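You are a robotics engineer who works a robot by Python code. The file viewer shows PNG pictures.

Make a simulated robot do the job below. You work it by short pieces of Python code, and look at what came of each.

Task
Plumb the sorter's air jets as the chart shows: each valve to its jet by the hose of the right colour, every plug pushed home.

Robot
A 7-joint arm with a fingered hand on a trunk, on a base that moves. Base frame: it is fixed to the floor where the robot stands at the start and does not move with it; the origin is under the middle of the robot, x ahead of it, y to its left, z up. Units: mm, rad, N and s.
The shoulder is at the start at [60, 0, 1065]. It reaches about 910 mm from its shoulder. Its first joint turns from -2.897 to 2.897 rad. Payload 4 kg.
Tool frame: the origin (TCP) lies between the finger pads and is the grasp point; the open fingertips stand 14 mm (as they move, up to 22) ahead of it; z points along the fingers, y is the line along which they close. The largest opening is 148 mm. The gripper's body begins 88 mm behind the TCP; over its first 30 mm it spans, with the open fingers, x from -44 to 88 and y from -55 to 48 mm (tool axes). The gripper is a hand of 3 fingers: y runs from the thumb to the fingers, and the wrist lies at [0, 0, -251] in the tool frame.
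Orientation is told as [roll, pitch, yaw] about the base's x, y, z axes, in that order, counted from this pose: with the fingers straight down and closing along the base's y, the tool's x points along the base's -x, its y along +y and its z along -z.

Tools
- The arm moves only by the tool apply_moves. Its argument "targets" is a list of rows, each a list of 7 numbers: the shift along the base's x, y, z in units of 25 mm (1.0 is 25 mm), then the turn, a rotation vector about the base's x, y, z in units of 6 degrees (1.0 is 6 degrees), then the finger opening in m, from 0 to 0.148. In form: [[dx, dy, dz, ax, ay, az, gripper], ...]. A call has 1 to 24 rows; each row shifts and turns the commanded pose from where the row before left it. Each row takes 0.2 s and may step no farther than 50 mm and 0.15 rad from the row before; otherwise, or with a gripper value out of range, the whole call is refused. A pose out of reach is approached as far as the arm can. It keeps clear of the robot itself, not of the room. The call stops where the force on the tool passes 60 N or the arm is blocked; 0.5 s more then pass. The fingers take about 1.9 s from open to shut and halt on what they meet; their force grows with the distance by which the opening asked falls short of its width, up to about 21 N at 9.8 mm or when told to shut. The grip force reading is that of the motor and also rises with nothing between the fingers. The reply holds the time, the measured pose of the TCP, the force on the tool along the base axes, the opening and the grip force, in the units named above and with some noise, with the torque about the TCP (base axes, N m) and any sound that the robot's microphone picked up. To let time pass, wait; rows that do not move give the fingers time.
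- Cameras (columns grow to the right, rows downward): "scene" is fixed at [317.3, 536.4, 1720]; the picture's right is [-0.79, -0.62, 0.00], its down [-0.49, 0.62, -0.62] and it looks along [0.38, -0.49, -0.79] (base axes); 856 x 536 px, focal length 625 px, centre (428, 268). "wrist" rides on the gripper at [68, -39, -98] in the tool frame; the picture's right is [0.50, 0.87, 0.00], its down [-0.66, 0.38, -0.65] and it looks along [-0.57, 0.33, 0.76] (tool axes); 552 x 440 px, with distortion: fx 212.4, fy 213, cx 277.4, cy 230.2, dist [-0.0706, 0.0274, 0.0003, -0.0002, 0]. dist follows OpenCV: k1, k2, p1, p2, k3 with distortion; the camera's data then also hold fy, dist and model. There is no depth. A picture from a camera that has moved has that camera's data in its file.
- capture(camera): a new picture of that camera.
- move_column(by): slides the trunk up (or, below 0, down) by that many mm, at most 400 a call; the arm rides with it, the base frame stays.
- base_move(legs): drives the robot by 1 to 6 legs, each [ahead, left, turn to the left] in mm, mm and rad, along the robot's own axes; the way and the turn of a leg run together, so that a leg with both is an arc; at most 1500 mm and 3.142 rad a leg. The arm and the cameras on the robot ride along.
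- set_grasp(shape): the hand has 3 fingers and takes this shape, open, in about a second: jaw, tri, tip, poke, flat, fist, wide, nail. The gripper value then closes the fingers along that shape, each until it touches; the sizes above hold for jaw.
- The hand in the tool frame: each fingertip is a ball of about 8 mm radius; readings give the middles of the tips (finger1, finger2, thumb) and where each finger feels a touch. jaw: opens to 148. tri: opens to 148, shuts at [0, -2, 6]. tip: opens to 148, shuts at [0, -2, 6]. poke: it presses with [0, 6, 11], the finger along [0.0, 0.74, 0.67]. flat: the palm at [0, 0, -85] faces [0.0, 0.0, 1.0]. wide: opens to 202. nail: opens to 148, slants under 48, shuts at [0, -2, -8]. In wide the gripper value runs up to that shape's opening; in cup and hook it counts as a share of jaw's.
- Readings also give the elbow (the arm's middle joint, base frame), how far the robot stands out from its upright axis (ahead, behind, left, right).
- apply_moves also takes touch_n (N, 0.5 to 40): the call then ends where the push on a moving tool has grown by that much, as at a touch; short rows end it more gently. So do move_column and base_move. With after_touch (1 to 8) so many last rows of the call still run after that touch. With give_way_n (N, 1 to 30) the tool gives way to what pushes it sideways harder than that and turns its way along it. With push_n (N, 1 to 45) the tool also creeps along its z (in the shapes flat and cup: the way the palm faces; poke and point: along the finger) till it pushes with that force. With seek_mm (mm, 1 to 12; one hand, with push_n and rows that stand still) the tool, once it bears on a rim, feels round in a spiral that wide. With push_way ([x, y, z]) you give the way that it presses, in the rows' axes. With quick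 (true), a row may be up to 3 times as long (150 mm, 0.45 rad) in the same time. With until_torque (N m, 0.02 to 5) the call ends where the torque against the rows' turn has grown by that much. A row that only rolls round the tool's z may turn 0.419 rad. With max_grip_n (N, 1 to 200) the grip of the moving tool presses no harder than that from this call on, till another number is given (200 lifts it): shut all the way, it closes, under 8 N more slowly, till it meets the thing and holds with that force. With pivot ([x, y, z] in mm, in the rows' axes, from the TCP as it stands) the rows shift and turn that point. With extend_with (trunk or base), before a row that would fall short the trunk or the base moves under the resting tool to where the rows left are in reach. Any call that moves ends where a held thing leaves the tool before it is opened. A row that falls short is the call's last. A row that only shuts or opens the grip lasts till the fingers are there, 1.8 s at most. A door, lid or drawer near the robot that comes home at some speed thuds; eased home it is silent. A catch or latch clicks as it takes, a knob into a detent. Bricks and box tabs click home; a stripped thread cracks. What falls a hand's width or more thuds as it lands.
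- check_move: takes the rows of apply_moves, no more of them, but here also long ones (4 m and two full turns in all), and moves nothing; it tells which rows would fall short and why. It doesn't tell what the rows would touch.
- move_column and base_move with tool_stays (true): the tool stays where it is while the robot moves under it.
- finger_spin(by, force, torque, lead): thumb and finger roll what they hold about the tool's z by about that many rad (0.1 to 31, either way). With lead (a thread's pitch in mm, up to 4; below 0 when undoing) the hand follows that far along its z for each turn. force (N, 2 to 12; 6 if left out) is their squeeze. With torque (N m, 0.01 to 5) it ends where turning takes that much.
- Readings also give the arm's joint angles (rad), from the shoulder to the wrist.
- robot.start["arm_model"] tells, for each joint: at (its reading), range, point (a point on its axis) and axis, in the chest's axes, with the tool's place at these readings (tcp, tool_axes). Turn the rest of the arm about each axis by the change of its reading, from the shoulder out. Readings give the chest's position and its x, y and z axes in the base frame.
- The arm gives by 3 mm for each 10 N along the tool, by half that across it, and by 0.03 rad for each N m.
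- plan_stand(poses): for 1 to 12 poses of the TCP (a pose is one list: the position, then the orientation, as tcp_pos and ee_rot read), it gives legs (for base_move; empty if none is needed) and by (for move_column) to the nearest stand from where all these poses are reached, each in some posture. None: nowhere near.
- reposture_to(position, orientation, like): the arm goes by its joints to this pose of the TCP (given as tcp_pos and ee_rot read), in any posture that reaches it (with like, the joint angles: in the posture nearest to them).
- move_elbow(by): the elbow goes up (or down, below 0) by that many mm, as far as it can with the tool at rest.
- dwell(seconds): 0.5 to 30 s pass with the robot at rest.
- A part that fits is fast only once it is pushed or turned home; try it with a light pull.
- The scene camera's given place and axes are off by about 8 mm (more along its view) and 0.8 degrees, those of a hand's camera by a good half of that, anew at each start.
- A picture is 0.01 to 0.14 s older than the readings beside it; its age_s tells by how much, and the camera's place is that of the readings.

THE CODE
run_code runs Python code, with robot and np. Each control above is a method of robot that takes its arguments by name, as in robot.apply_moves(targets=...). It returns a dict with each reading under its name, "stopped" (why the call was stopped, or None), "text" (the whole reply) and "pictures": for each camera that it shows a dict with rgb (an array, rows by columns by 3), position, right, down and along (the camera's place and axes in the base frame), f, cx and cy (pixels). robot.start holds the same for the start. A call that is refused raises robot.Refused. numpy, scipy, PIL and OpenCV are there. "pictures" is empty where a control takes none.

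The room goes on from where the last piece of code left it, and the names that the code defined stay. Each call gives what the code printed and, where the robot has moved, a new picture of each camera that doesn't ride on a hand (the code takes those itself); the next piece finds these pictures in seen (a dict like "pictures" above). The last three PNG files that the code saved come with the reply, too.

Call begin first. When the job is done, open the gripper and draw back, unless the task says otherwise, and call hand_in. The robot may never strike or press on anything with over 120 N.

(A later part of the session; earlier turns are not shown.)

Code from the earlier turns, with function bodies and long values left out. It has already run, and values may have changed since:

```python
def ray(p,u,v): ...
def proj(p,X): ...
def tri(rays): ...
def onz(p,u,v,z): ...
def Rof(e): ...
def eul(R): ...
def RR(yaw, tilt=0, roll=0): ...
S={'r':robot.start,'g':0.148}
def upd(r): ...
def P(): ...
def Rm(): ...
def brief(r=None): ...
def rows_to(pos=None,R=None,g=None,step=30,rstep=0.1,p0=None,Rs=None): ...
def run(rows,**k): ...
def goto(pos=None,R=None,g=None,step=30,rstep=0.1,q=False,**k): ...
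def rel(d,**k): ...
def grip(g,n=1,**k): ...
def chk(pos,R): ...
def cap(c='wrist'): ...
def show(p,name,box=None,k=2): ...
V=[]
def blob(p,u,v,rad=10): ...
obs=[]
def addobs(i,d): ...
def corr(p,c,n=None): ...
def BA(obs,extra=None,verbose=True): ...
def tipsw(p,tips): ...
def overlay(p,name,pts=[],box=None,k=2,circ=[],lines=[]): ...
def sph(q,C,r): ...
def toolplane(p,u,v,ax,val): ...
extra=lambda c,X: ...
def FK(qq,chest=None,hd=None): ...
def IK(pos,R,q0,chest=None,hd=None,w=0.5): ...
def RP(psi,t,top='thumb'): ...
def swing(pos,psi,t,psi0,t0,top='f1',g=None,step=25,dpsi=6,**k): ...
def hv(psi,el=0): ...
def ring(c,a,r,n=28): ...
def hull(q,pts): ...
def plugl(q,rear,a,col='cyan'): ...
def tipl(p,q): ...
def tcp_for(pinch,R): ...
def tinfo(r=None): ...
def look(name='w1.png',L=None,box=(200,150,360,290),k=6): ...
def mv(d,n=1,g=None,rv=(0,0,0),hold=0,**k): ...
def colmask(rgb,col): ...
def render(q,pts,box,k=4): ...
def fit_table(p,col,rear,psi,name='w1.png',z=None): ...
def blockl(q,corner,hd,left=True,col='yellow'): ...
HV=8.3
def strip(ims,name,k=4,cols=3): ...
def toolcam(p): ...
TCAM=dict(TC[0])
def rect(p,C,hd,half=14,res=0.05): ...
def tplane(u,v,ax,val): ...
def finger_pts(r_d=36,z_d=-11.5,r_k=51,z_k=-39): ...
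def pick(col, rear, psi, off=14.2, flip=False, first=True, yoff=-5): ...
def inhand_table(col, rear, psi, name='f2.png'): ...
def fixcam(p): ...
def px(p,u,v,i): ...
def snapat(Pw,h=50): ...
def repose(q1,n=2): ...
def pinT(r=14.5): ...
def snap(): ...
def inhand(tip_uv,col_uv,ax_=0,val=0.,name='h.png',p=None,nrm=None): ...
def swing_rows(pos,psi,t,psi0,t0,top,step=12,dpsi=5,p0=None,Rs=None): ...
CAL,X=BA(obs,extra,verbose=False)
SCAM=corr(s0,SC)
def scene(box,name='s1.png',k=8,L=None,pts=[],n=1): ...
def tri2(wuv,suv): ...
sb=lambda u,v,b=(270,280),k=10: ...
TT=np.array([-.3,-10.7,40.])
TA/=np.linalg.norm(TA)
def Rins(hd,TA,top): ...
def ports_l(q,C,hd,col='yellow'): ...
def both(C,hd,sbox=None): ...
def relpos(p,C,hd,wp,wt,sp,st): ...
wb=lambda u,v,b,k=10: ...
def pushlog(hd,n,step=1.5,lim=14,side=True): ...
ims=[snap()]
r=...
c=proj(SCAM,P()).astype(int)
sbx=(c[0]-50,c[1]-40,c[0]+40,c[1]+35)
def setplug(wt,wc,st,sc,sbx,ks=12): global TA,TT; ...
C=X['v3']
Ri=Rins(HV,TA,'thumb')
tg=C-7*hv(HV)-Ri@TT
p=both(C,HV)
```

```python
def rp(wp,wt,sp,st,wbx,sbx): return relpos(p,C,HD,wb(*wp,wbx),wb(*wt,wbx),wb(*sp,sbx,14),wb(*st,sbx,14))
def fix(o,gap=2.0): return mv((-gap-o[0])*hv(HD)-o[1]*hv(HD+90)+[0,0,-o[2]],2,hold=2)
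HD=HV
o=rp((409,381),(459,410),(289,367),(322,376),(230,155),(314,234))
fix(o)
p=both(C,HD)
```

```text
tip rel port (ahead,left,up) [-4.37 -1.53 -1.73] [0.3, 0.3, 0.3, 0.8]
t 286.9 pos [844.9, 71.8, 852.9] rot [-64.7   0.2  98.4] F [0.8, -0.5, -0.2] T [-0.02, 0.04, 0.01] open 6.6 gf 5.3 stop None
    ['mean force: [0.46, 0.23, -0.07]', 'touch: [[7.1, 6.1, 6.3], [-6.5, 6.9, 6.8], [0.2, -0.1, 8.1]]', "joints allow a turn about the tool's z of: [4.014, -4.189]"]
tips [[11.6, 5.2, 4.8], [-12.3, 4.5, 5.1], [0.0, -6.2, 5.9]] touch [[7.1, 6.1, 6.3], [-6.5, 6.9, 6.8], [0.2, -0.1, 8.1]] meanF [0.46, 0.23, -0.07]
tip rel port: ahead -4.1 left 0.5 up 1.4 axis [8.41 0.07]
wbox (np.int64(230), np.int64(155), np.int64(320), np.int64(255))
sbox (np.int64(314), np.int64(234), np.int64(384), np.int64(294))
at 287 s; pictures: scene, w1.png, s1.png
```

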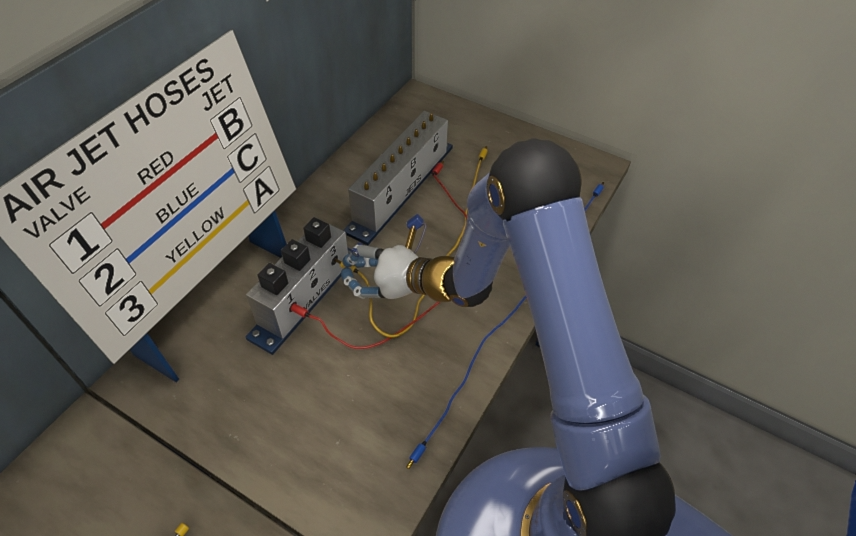

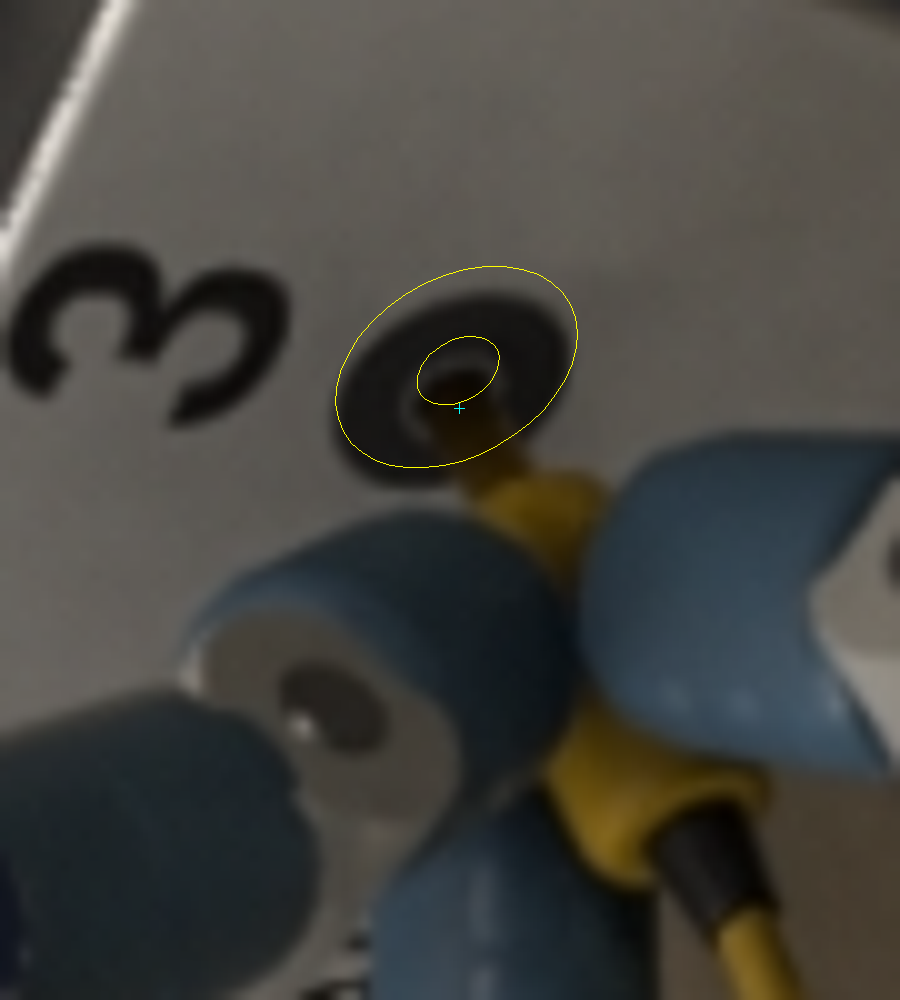

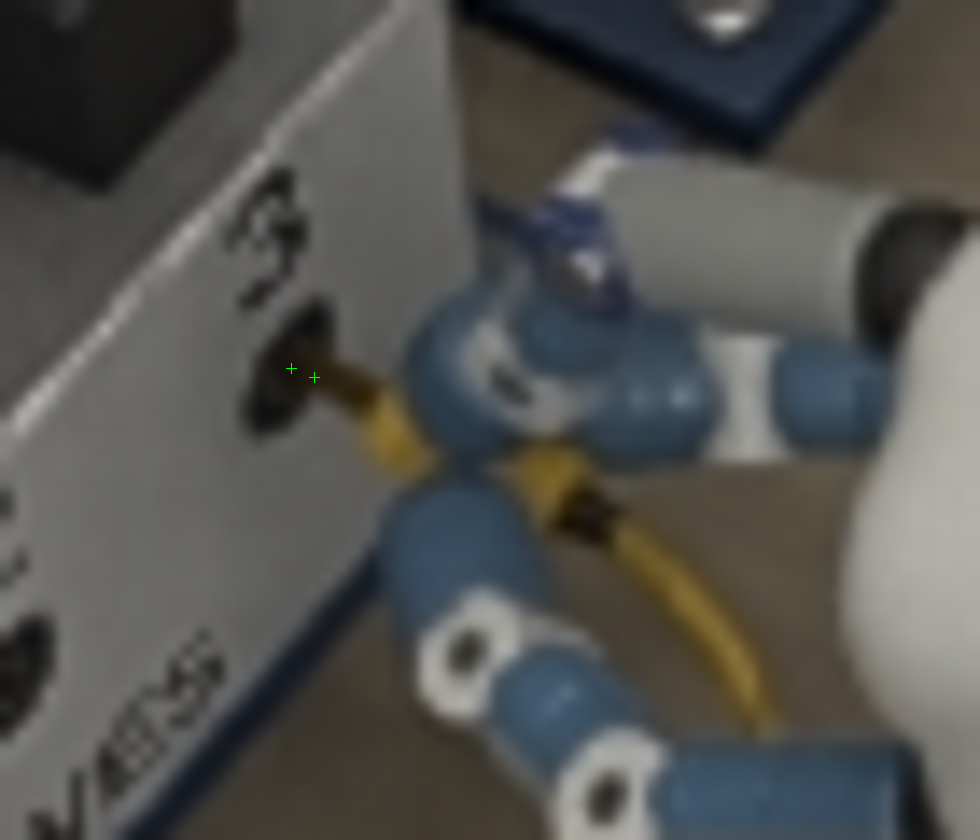

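```python
mv(10*hv(HD),10,hold=2,touch_n=3)
p=both(C,HD)
```

```text
t 289.6 pos [854.7, 73.6, 853.0] rot [-64.7   0.2  98.4] F [0.7, 0.6, 1.5] T [0.01, 0.02, -0.01] open 7.1 gf 4.9 stop stopped in row 11: the held thing left the tool; the commanded pose is now the measured one
    ['touch: [[6.1, 3.9, 10.3], [-6.0, 3.7, 9.3], -]', "joints allow a turn about the tool's z of: [4.014, -4.189]", 'stopped in row 11: the held thing left the tool; the commanded pose is now the measured one']
tips [[9.8, 3.3, 3.9], [-10.2, 4.2, 3.7], [-0.5, -4.0, 4.8]] touch [[6.1, 3.9, 10.3], [-6.0, 3.7, 9.3], None] meanF None
tip rel port: ahead 5.8 left 0.9 up 1.5 axis [8.41 0.07]
wbox (np.int64(230), np.int64(155), np.int64(320), np.int64(255))
sbox (np.int64(314), np.int64(234), np.int64(384), np.int64(294))
at 292 s; pictures: scene, w1.png, s1.png
```

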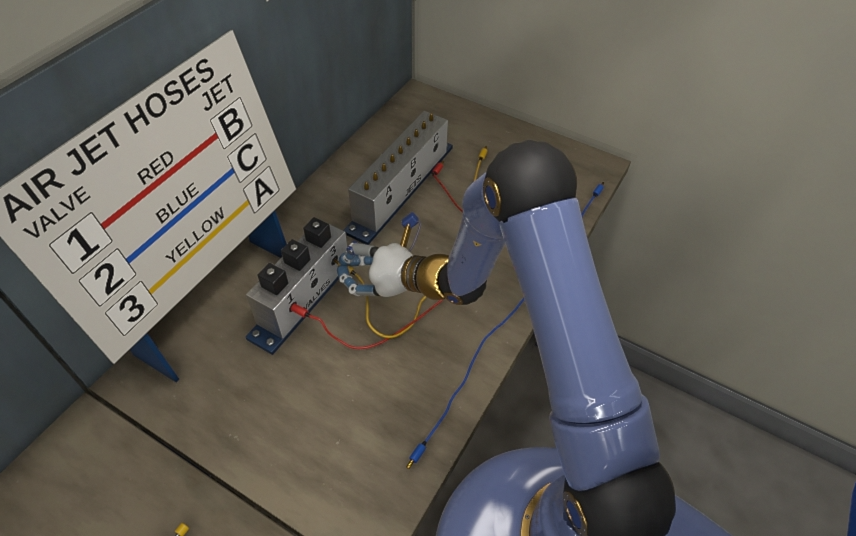

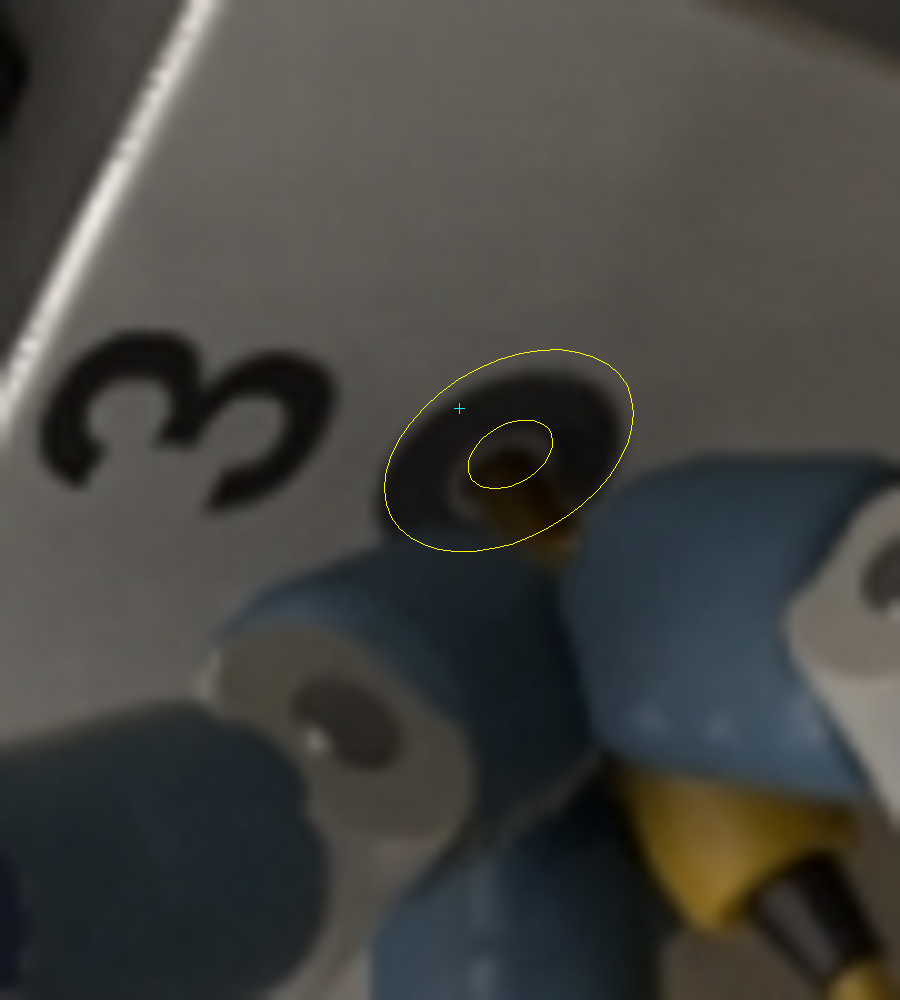

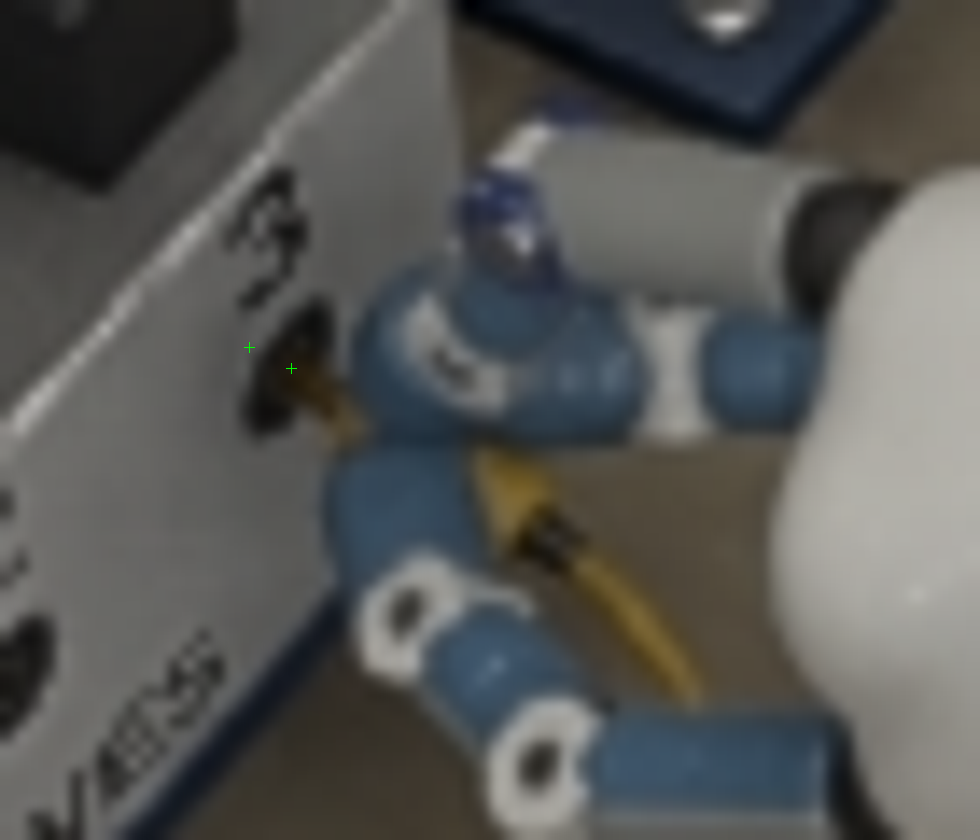

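```python
r=upd(robot.dwell(seconds=0.5));brief();tinfo()
look('w1.png',box=(150,100,450,380),k=3.5)
scene((300,220,440,350),k=7,n=2);
```

```text
t 294.7 pos [854.6, 73.5, 853.0] rot [-64.7   0.2  98.4] F [-0.3, 1.0, 0.5] T [0.02, 0.01, -0.03] open 7.1 gf 5.5 stop None
    ['mean force: [-0.82, -0.05, 0.42]', 'touch: [[6.5, 3.6, 9.2], [-6.0, 4.6, 9.2], -]']
tips [[9.8, 3.3, 3.9], [-10.2, 4.2, 3.7], [-0.5, -4.0, 4.8]] touch [[6.5, 3.6, 9.2], [-6.0, 4.6, 9.2], None] meanF [-0.82, -0.05, 0.42]
at 297 s; pictures: scene, w1.png, s1.png
```

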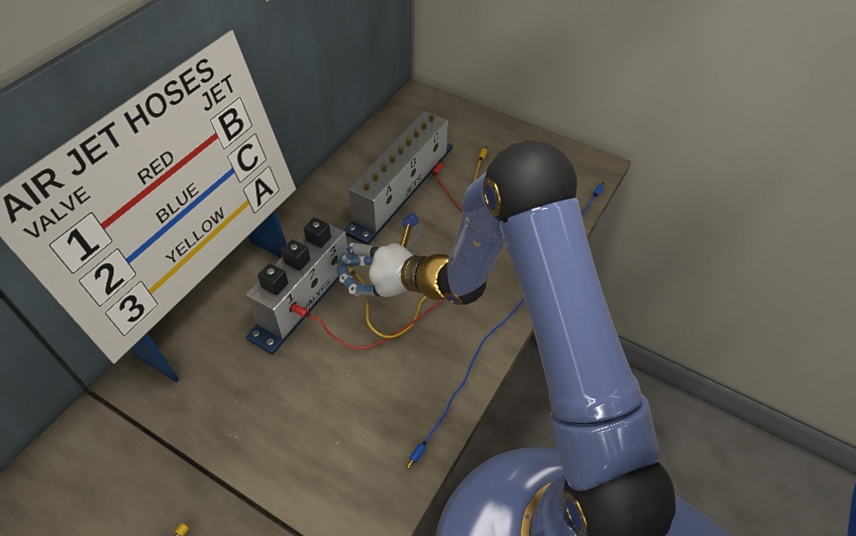

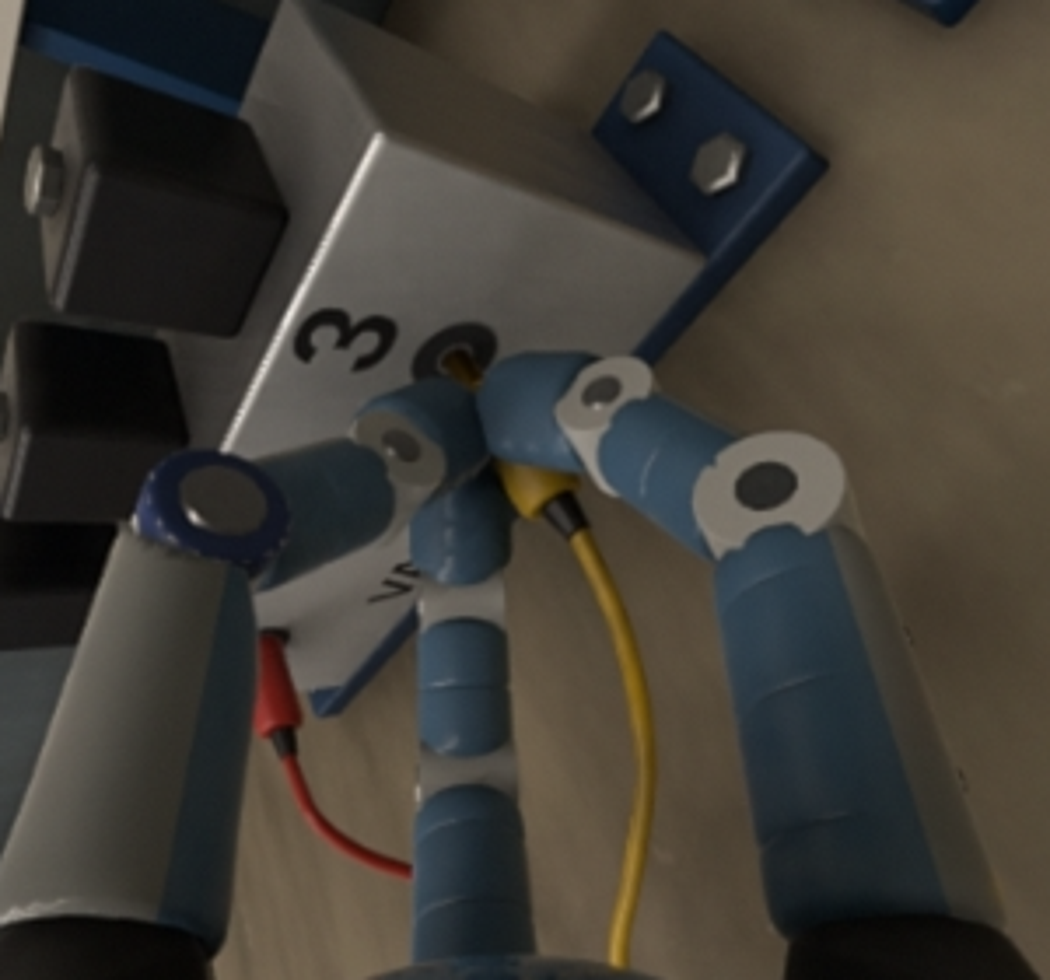

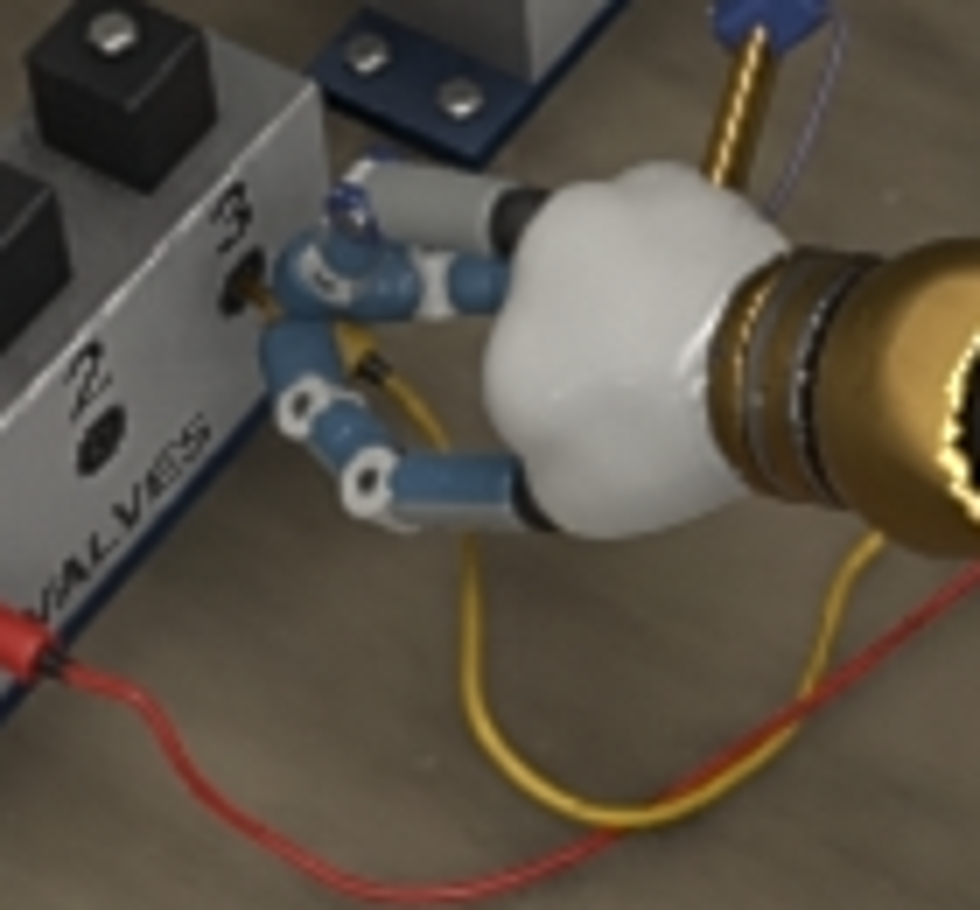

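```python
mv(-10*hv(HD)+[0,0,-2],5)
r=mv(-25*hv(HD)+[0,-5,-35],12)
r=mv([0,0,-25],14,touch_n=1.5)
look('w1.png',box=(150,100,450,380),k=3.5);
```

```text
t 300.2 pos [845.7, 71.8, 851.3] rot [-64.7   0.2  98.4] F [0.2, 0.0, 0.8] T [0.01, 0.0, 0.0] open 0.0 gf 4.7 stop None
    ['touch: [-, [-6.9, 6.6, 11.9], -]', "joints allow a turn about the tool's z of: [4.014, -4.189]"]
tips [[9.4, 3.8, 7.0], [-11.3, 5.1, 6.4], [0.0, -3.7, 6.1]] touch [None, [-6.9, 6.6, 11.9], None] meanF None
t 303.2 pos [819.9, 63.7, 817.8] rot [-64.7   0.2  98.4] F [0.1, -0.1, 0.6] T [0.01, 0.0, 0.01] open 0.0 gf 4.7 stop None
    ["joints allow a turn about the tool's z of: [4.189, -4.014]"]
tips [[7.7, 4.8, 6.0], [-8.8, 4.9, 5.1], [0.0, -3.7, 6.1]] touch None meanF None
t 306.2 pos [819.7, 63.4, 796.8] rot [-64.7   0.2  98.4] F [0.2, 0.2, 0.5] T [0.01, -0.01, 0.0] open 0.0 gf 5.3 stop stopped in row 12: the force on the tool changed by as much as was asked; the commanded pose now lies on the row's line, as far along as the tool got
    ['touch: [[22.3, 20.8, -5.1], [-22.4, 21.4, -5.3], -]', "joints allow a turn about the tool's z of: [4.189, -4.014]", "stopped in row 12: the force on the tool changed by as much as was asked; the commanded pose now lies on the row's line, as far along as the tool got"]
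tips [[7.7, 4.8, 6.0], [-8.9, 3.5, 5.0], [0.0, -3.7, 6.1]] touch [[22.3, 20.8, -5.1], [-22.4, 21.4, -5.3], None] meanF None
at 306 s; pictures: scene, w1.png
```

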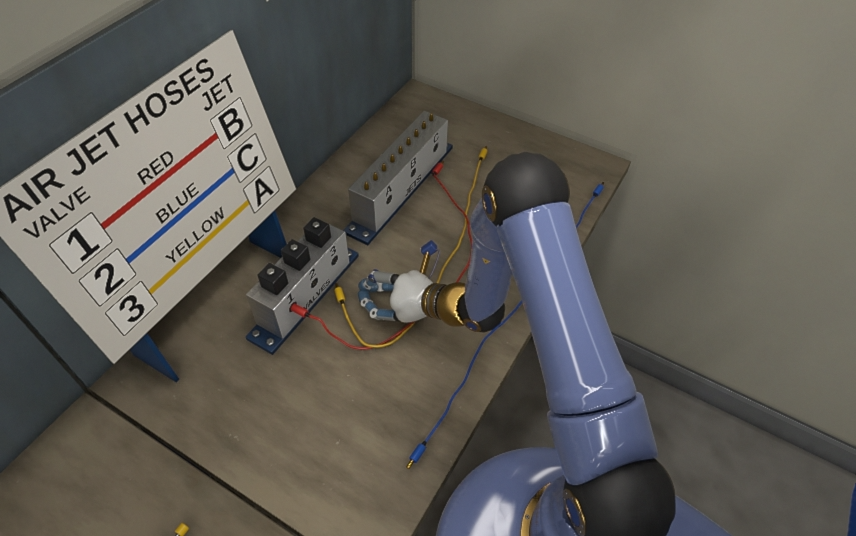

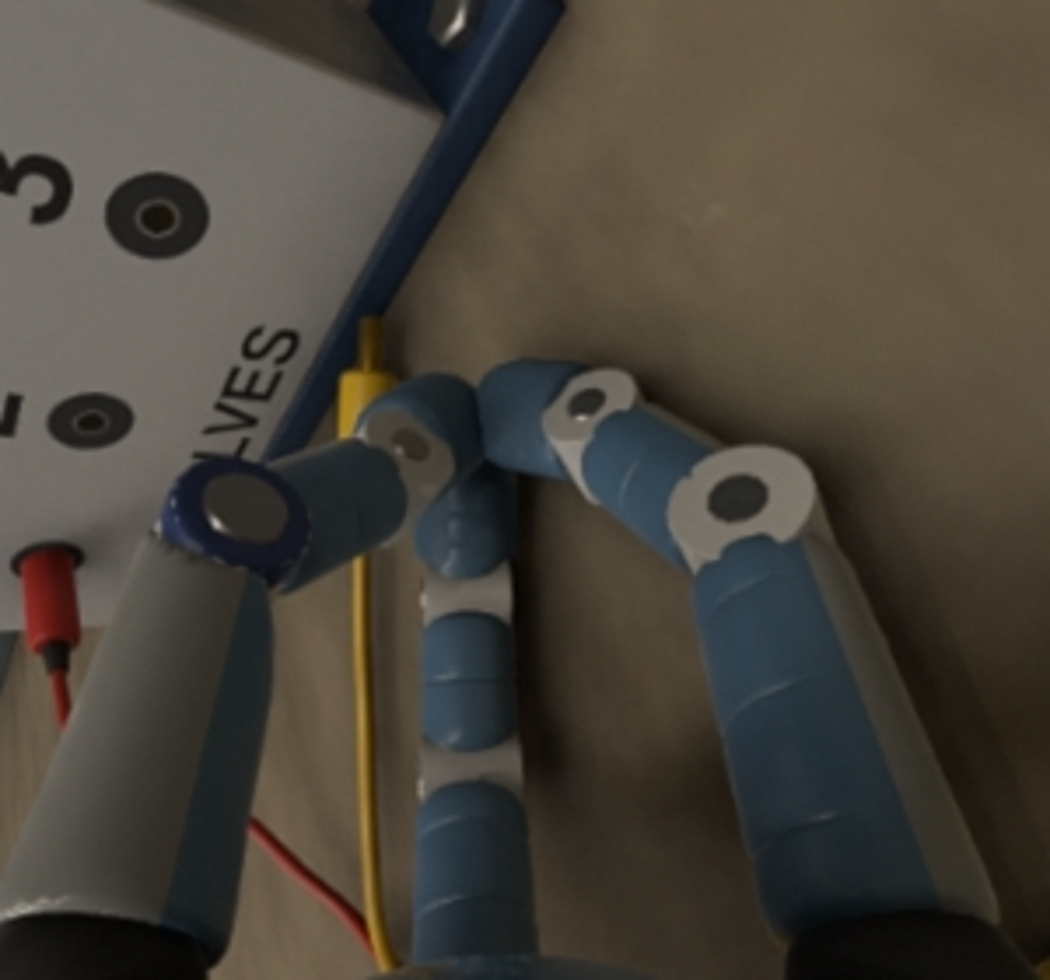

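```python
mv([-10,0,60],4,g=0.06)
r=run(swing_rows([815,115,860],-20,55,HV,64.7,'thumb',step=12,dpsi=5)); brief()
pY=cap(); show(pY,'w1.png')
r=run(swing_rows([820,40,920],-45,55,-20,55,'thumb',step=15,dpsi=5)); brief()
goto([870,-15,925],step=15); print(S['r']['joint angles'])
p=cap(); V.append(p); show(p,'w2.png')
goto([830,-70,900],RP(0,55,'thumb'),step=15,rstep=.09); print(S['r']['joint angles'])
p=cap(); V.append(p); show(p,'w3.png')
```

```text
t 307.4 pos [808.2, 64.4, 855.4] rot [-64.7   0.2  98.3] F [-0.1, -0.2, 0.7] T [-0.02, 0.02, 0.01] open 59.1 gf 0.1 stop None
    ["joints allow a turn about the tool's z of: [4.014, -4.189]"]
tips [[31.7, 19.5, 6.4], [-32.8, 19.2, 5.5], [0.6, -38.1, 6.3]] touch None meanF None
t 309.2 pos [816.4, 112.7, 860.9] rot [-54.9  -0.3  70.2] F [-0.6, 0.5, -0.2] T [0.03, 0.0, 0.0] open 59.3 gf 0.1 stop None
    ["joints allow a turn about the tool's z of: [1.92, -5.236]"]
t 311.1 pos [820.9, 41.7, 921.5] rot [-55.1   0.2  45. ] F [-0.8, 0.7, 0.7] T [-0.01, 0.01, -0.04] open 59.3 gf 0.0 stop None
    ["joints allow a turn about the tool's z of: [1.745, -5.76]"]
t 312.8 pos [868.4, -17.0, 924.5] rot [-55.1   0.2  45. ] F [0.3, 0.2, 0.9] T [-0.01, 0.01, 0.0] open 59.3 gf 0.2 stop None
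    ["joints allow a turn about the tool's z of: [1.745, -5.76]"]
[-0.559, 1.012, -1.096, 1.897, 2.416, 0.23, 1.676]
t 315.0 pos [830.0, -68.5, 901.2] rot [-54.6   0.1  89.8] F [-0.7, 0.4, -0.4] T [-0.02, 0.04, 0.03] open 59.3 gf 0.2 stop None
    ["joints allow a turn about the tool's z of: [2.094, -4.712]"]
[-0.087, 1.166, -1.171, 1.876, 2.255, 1.344, 1.143]
at 315 s; pictures: scene, w1.png, w2.png, w3.png
```

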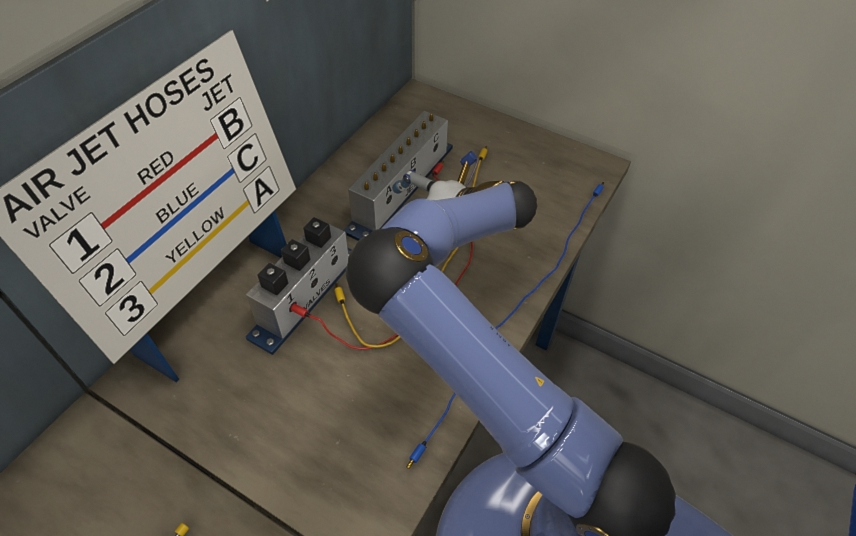

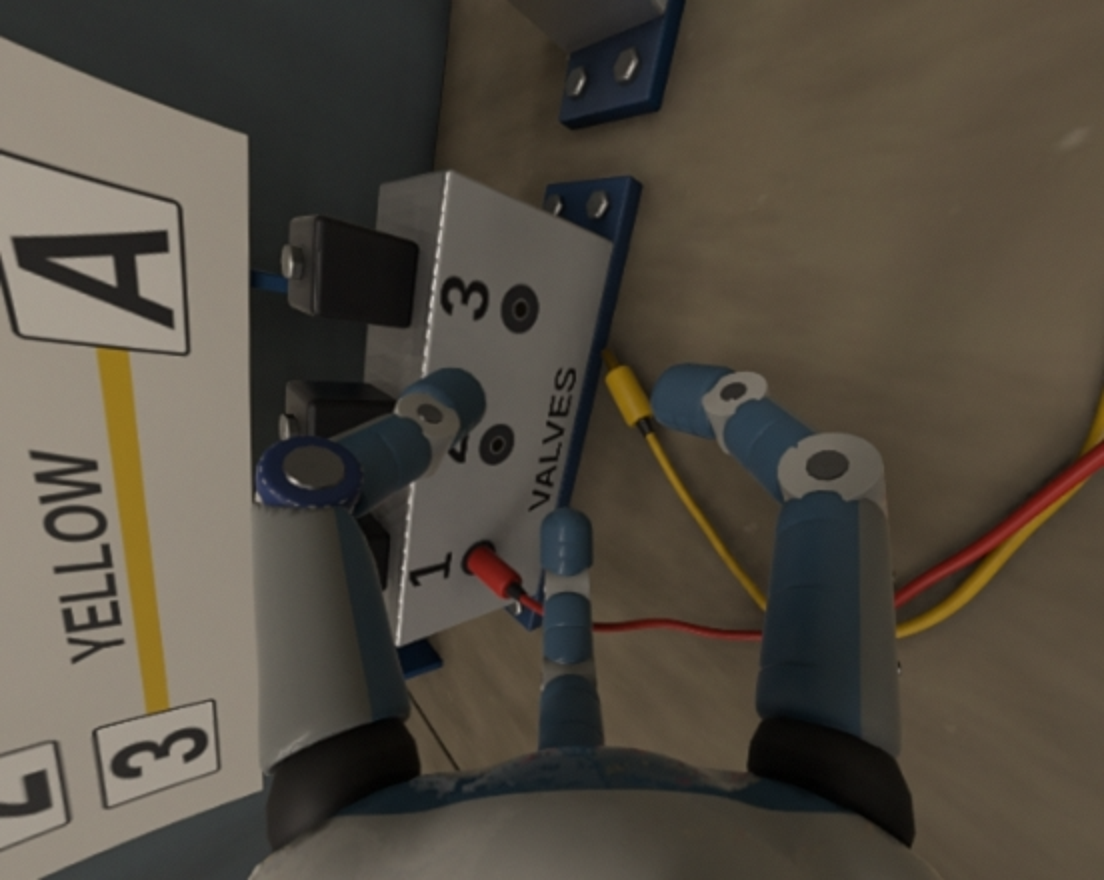

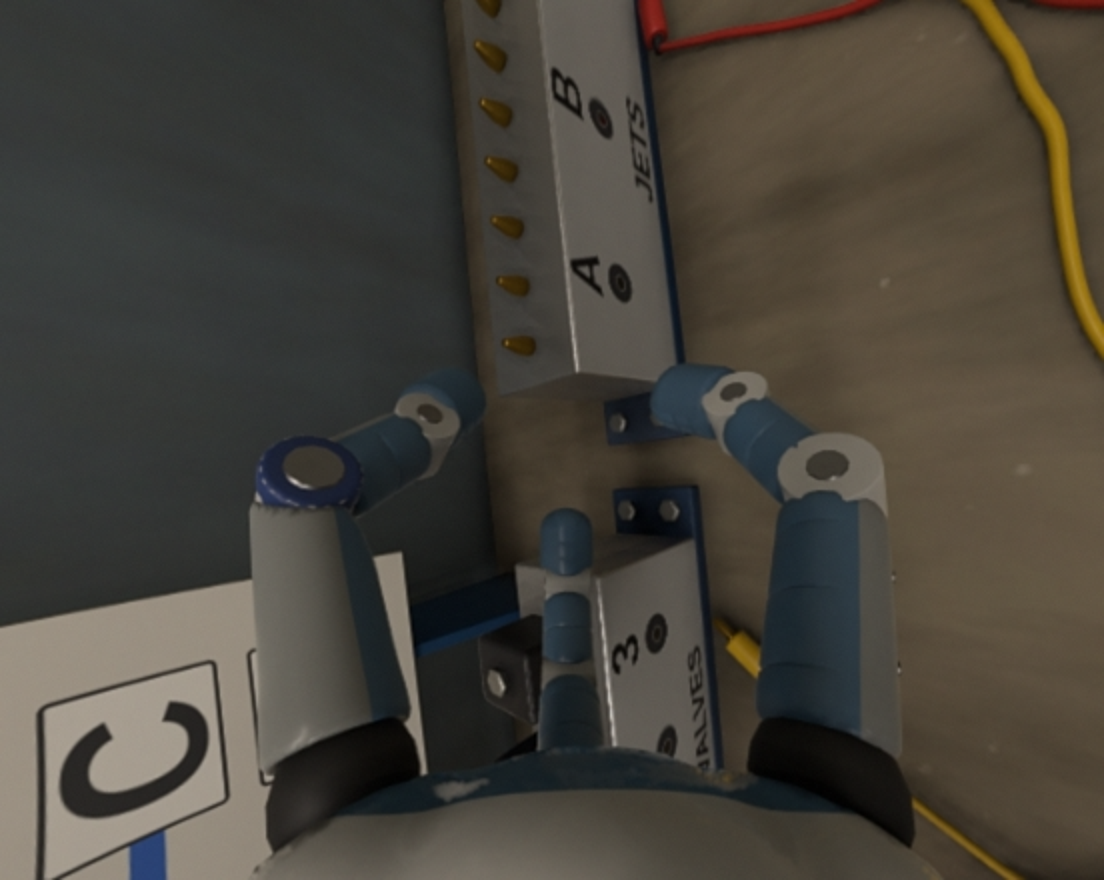

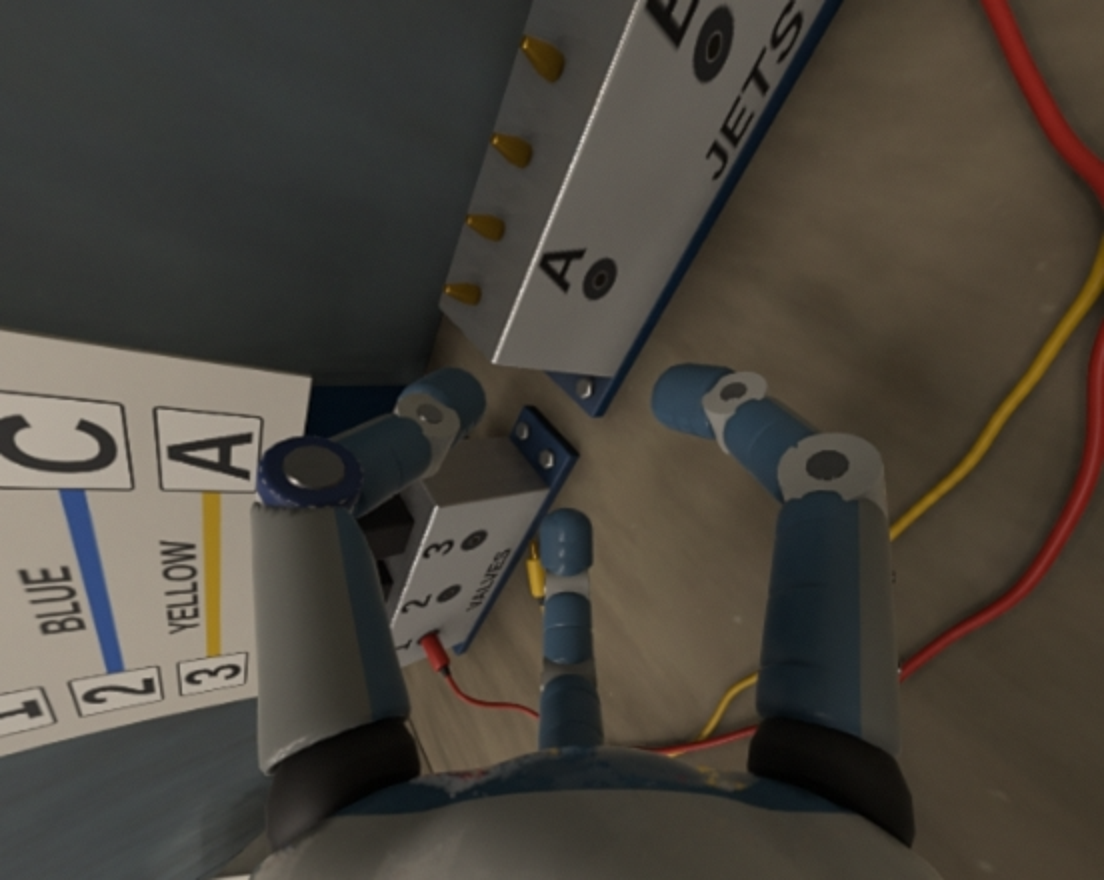

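```python
import inspect
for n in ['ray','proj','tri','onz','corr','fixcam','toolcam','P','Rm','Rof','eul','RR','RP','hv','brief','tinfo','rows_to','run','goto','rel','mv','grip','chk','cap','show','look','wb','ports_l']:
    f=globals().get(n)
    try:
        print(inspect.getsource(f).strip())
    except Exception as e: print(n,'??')
s=cap('scene'); overlay(s,'s1.png',box=(230,60,680,480),k=2.6)
p=cap(); overlay(p,'w1.png',k=2)
```

```text
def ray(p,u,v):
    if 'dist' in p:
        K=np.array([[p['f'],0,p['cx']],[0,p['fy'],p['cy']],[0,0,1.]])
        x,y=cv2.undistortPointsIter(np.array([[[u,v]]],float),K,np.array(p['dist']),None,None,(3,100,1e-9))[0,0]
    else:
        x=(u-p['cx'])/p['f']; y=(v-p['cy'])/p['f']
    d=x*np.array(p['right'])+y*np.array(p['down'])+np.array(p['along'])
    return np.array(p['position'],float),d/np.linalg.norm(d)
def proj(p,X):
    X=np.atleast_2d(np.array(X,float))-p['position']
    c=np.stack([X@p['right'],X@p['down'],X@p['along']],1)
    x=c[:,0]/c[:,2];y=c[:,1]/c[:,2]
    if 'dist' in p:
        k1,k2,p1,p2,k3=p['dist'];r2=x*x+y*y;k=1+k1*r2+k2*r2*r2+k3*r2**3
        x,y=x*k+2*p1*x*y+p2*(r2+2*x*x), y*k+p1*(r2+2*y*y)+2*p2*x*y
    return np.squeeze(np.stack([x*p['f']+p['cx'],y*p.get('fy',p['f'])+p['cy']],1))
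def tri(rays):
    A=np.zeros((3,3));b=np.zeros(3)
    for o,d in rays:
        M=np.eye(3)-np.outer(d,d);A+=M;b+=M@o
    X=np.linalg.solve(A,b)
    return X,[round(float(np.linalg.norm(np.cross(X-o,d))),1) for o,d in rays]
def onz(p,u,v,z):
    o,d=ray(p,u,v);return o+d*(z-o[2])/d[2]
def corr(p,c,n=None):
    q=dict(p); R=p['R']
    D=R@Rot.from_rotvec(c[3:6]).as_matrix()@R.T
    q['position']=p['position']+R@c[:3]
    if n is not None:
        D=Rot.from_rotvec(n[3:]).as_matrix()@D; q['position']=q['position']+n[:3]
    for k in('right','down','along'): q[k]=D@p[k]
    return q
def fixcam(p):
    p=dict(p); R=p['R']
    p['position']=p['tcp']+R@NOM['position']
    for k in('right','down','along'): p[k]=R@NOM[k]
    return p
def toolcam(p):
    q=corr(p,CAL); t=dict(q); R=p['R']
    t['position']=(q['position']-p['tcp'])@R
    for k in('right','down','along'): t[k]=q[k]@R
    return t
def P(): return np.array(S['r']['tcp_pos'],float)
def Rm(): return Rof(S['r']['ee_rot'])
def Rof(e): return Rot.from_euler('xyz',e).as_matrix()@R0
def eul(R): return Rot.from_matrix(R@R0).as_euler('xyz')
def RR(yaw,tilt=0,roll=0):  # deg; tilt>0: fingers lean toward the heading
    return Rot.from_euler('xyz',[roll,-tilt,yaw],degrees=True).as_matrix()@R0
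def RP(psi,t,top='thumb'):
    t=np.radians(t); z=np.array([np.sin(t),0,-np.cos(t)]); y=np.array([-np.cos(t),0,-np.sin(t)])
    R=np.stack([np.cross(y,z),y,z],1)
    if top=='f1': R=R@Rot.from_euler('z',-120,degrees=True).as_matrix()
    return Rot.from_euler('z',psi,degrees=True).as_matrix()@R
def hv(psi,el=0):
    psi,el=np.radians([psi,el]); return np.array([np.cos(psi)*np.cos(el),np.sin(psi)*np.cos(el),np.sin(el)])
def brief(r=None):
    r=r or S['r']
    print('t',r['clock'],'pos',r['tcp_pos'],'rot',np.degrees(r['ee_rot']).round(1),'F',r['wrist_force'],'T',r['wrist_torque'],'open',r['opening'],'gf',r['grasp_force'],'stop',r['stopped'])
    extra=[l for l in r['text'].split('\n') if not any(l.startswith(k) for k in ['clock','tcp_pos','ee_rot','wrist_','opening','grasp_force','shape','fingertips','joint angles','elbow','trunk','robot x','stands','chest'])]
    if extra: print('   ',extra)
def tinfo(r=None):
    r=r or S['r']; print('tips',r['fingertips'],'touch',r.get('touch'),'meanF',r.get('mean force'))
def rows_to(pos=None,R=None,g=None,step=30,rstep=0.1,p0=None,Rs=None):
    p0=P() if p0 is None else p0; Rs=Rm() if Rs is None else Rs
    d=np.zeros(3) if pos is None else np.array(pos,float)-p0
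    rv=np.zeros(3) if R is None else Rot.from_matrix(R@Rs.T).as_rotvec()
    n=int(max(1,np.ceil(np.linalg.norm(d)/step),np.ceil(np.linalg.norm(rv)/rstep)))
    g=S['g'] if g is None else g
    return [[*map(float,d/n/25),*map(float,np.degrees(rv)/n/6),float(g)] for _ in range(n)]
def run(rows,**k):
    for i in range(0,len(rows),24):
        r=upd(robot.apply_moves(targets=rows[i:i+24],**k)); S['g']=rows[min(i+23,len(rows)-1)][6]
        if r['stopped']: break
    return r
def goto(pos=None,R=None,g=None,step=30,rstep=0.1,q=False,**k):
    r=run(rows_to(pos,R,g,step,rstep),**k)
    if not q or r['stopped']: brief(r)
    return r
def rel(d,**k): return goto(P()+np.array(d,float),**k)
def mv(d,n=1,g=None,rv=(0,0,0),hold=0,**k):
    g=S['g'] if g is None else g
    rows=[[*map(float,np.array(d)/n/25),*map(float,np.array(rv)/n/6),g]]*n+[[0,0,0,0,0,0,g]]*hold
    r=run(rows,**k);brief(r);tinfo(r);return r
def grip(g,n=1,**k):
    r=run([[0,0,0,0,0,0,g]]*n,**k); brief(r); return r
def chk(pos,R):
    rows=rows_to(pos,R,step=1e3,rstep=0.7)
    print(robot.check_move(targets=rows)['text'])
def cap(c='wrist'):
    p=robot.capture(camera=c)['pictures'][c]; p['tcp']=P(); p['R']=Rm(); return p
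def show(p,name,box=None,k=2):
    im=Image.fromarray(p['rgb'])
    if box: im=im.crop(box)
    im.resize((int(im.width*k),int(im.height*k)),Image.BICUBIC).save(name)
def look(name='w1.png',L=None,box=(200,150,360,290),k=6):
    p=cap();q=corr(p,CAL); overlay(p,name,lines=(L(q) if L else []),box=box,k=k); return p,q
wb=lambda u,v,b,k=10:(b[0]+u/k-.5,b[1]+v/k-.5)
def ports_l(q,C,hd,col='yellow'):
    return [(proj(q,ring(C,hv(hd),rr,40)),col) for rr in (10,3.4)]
at 315 s; pictures: s1.png, w1.png
```

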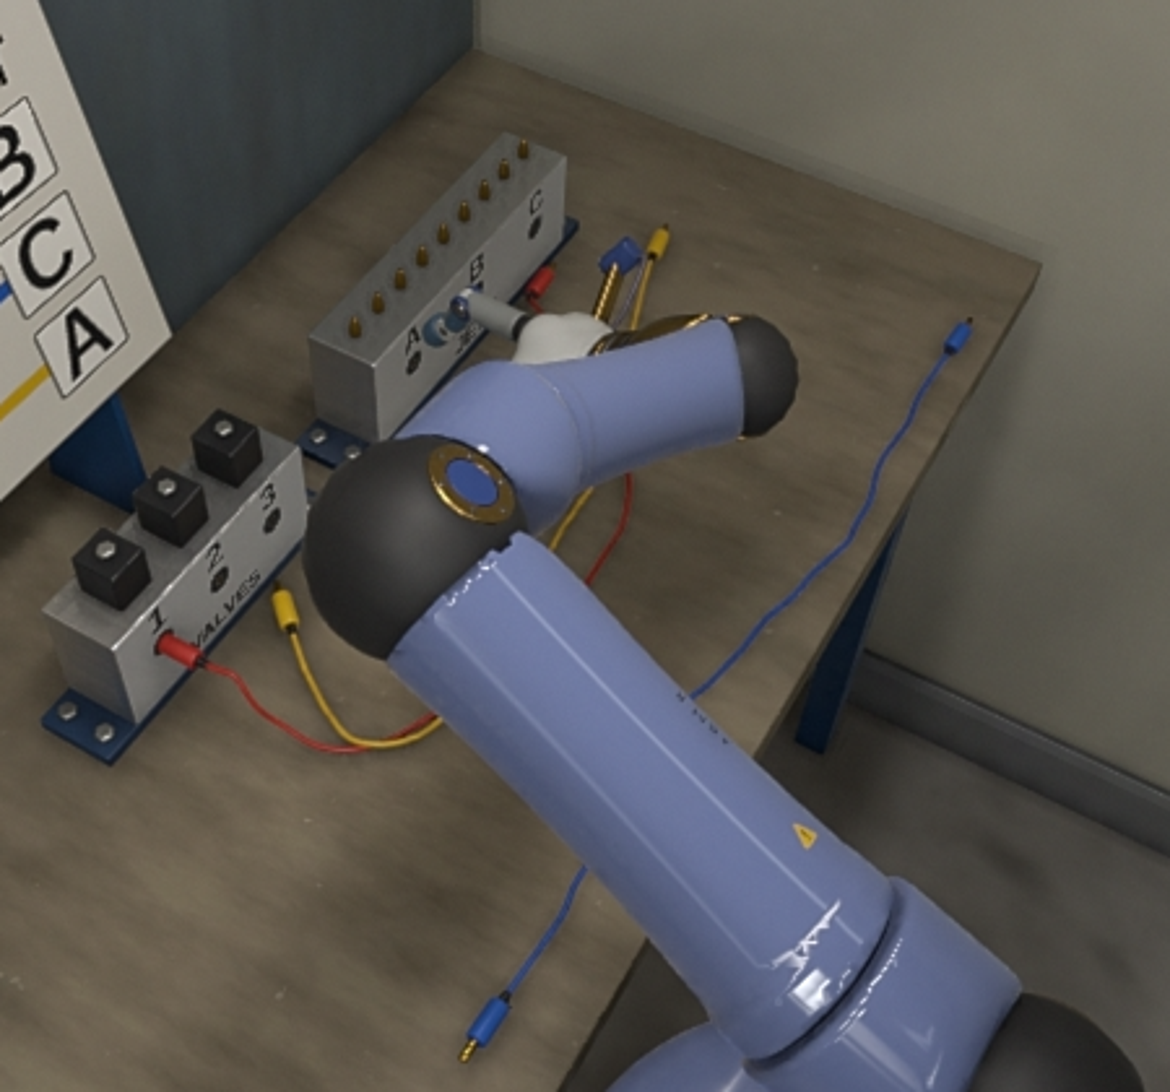

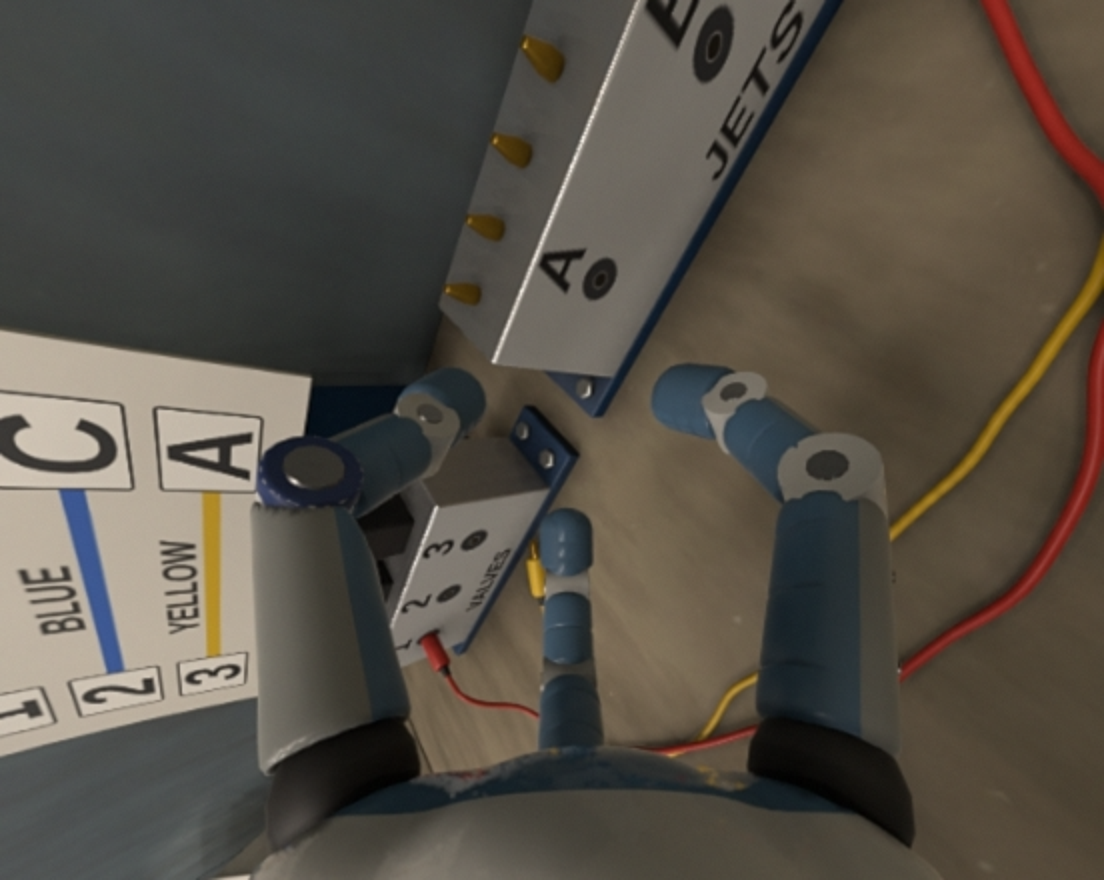

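```python
print(len(V),len(obs),CAL)
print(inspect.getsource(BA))
addobs(12,dict(A=(620,284),B=(601,118),jp=(578,373),v3=(656,633)))
addobs(13,dict(A=(599,279),B=(713,44),jp=(495,361),v3=(474,540)))
print(extra)
```

```text
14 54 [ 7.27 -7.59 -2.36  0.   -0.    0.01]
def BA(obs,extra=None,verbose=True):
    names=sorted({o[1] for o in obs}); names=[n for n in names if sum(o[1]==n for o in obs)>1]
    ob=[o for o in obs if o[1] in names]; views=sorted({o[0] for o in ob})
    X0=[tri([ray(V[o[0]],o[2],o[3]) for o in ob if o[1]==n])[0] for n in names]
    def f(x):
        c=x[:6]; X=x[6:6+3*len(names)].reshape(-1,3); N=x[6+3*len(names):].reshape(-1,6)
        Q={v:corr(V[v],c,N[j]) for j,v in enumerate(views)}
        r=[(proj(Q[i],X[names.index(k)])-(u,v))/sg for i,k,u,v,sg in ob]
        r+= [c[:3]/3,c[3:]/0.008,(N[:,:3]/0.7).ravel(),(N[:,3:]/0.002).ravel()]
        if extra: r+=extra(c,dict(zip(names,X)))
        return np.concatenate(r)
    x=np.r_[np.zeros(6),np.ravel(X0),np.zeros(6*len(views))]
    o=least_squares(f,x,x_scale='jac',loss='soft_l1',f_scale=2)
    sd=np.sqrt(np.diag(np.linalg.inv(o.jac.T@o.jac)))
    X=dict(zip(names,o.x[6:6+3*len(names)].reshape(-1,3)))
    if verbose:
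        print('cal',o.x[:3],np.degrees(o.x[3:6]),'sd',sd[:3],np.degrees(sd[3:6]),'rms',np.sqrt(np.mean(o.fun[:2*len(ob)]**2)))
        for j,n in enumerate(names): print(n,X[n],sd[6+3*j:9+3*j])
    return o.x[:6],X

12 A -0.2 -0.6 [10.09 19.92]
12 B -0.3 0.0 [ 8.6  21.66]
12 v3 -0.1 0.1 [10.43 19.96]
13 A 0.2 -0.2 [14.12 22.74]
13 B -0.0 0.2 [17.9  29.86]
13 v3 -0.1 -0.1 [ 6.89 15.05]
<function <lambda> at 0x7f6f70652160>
at 315 s; pictures: none, as the robot has not moved
```

```python
CAL,X=BA(obs,extra)
tc=[toolcam(v) for v in V]
T2=dict(tc[0])
for k in('position','right','down','along'): T2[k]=np.mean([t[k] for t in tc],0)
print(T2['position']-TCAM['position'],T2['along']-TCAM['along']); TCAM=T2
r=run(swing_rows((815,105,880),-15,55,0,55,'thumb',step=20)); brief(r)
r=goto((826,116,825),RP(-15,55,'thumb'),g=0.04,step=15,touch_n=4); print(r['joint angles'])
p=cap(); overlay(p,'w1.png',k=6,box=(210,140,390,320))
```

```text
cal [ 7.13 -7.99 -3.13] [0.   0.04 0.44] sd [0.68 0.69 0.92] [0.12 0.12 0.13] rms 0.42499685137519383
A [ 911.59 -100.22  841.07] [0.88 0.72 1.11]
B [ 924.18 -188.85  841.39] [1.24 1.03 1.39]
bt [552.08 270.12 786.89] [1.12 1.27 0.69]
jp [906.48 -51.32 878.8 ] [0.96 0.74 1.07]
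rt [673.29 399.14 786.89] [0.87 1.19 0.68]
tm [892.69  40.89 879.95] [1.22 0.89 1.06]
tp [864.86 235.99 878.8 ] [0.82 0.56 0.87]
v1 [869.11 196.39 840.6 ] [0.61 0.48 0.82]
v2 [877.48 136.96 840.77] [0.64 0.49 0.83]
v3 [886.24  77.79 840.65] [0.69 0.52 0.93]
yt [634.89 298.38 787.12] [0.83 0.94 0.68]
[-0.08 -0.44 -0.68] [0. 0. 0.]
t 317.2 pos [814.4, 102.6, 878.2] rot [-55.5  -0.3  75.1] F [0.0, 0.6, -0.2] T [-0.02, 0.03, 0.0] open 59.3 gf 0.1 stop None
    ["joints allow a turn about the tool's z of: [2.269, -5.061]"]
t 319.8 pos [826.2, 116.8, 826.2] rot [-55.2   0.1  75.1] F [0.2, 0.4, -0.6] T [0.0, -0.01, -0.06] open 40.3 gf 0.0 stop None
    ["joints allow a turn about the tool's z of: [1.92, -5.061]"]
[-0.724, 1.218, -1.026, 2.232, 2.841, 0.92, 1.175]
at 320 s; pictures: scene, w1.png
```

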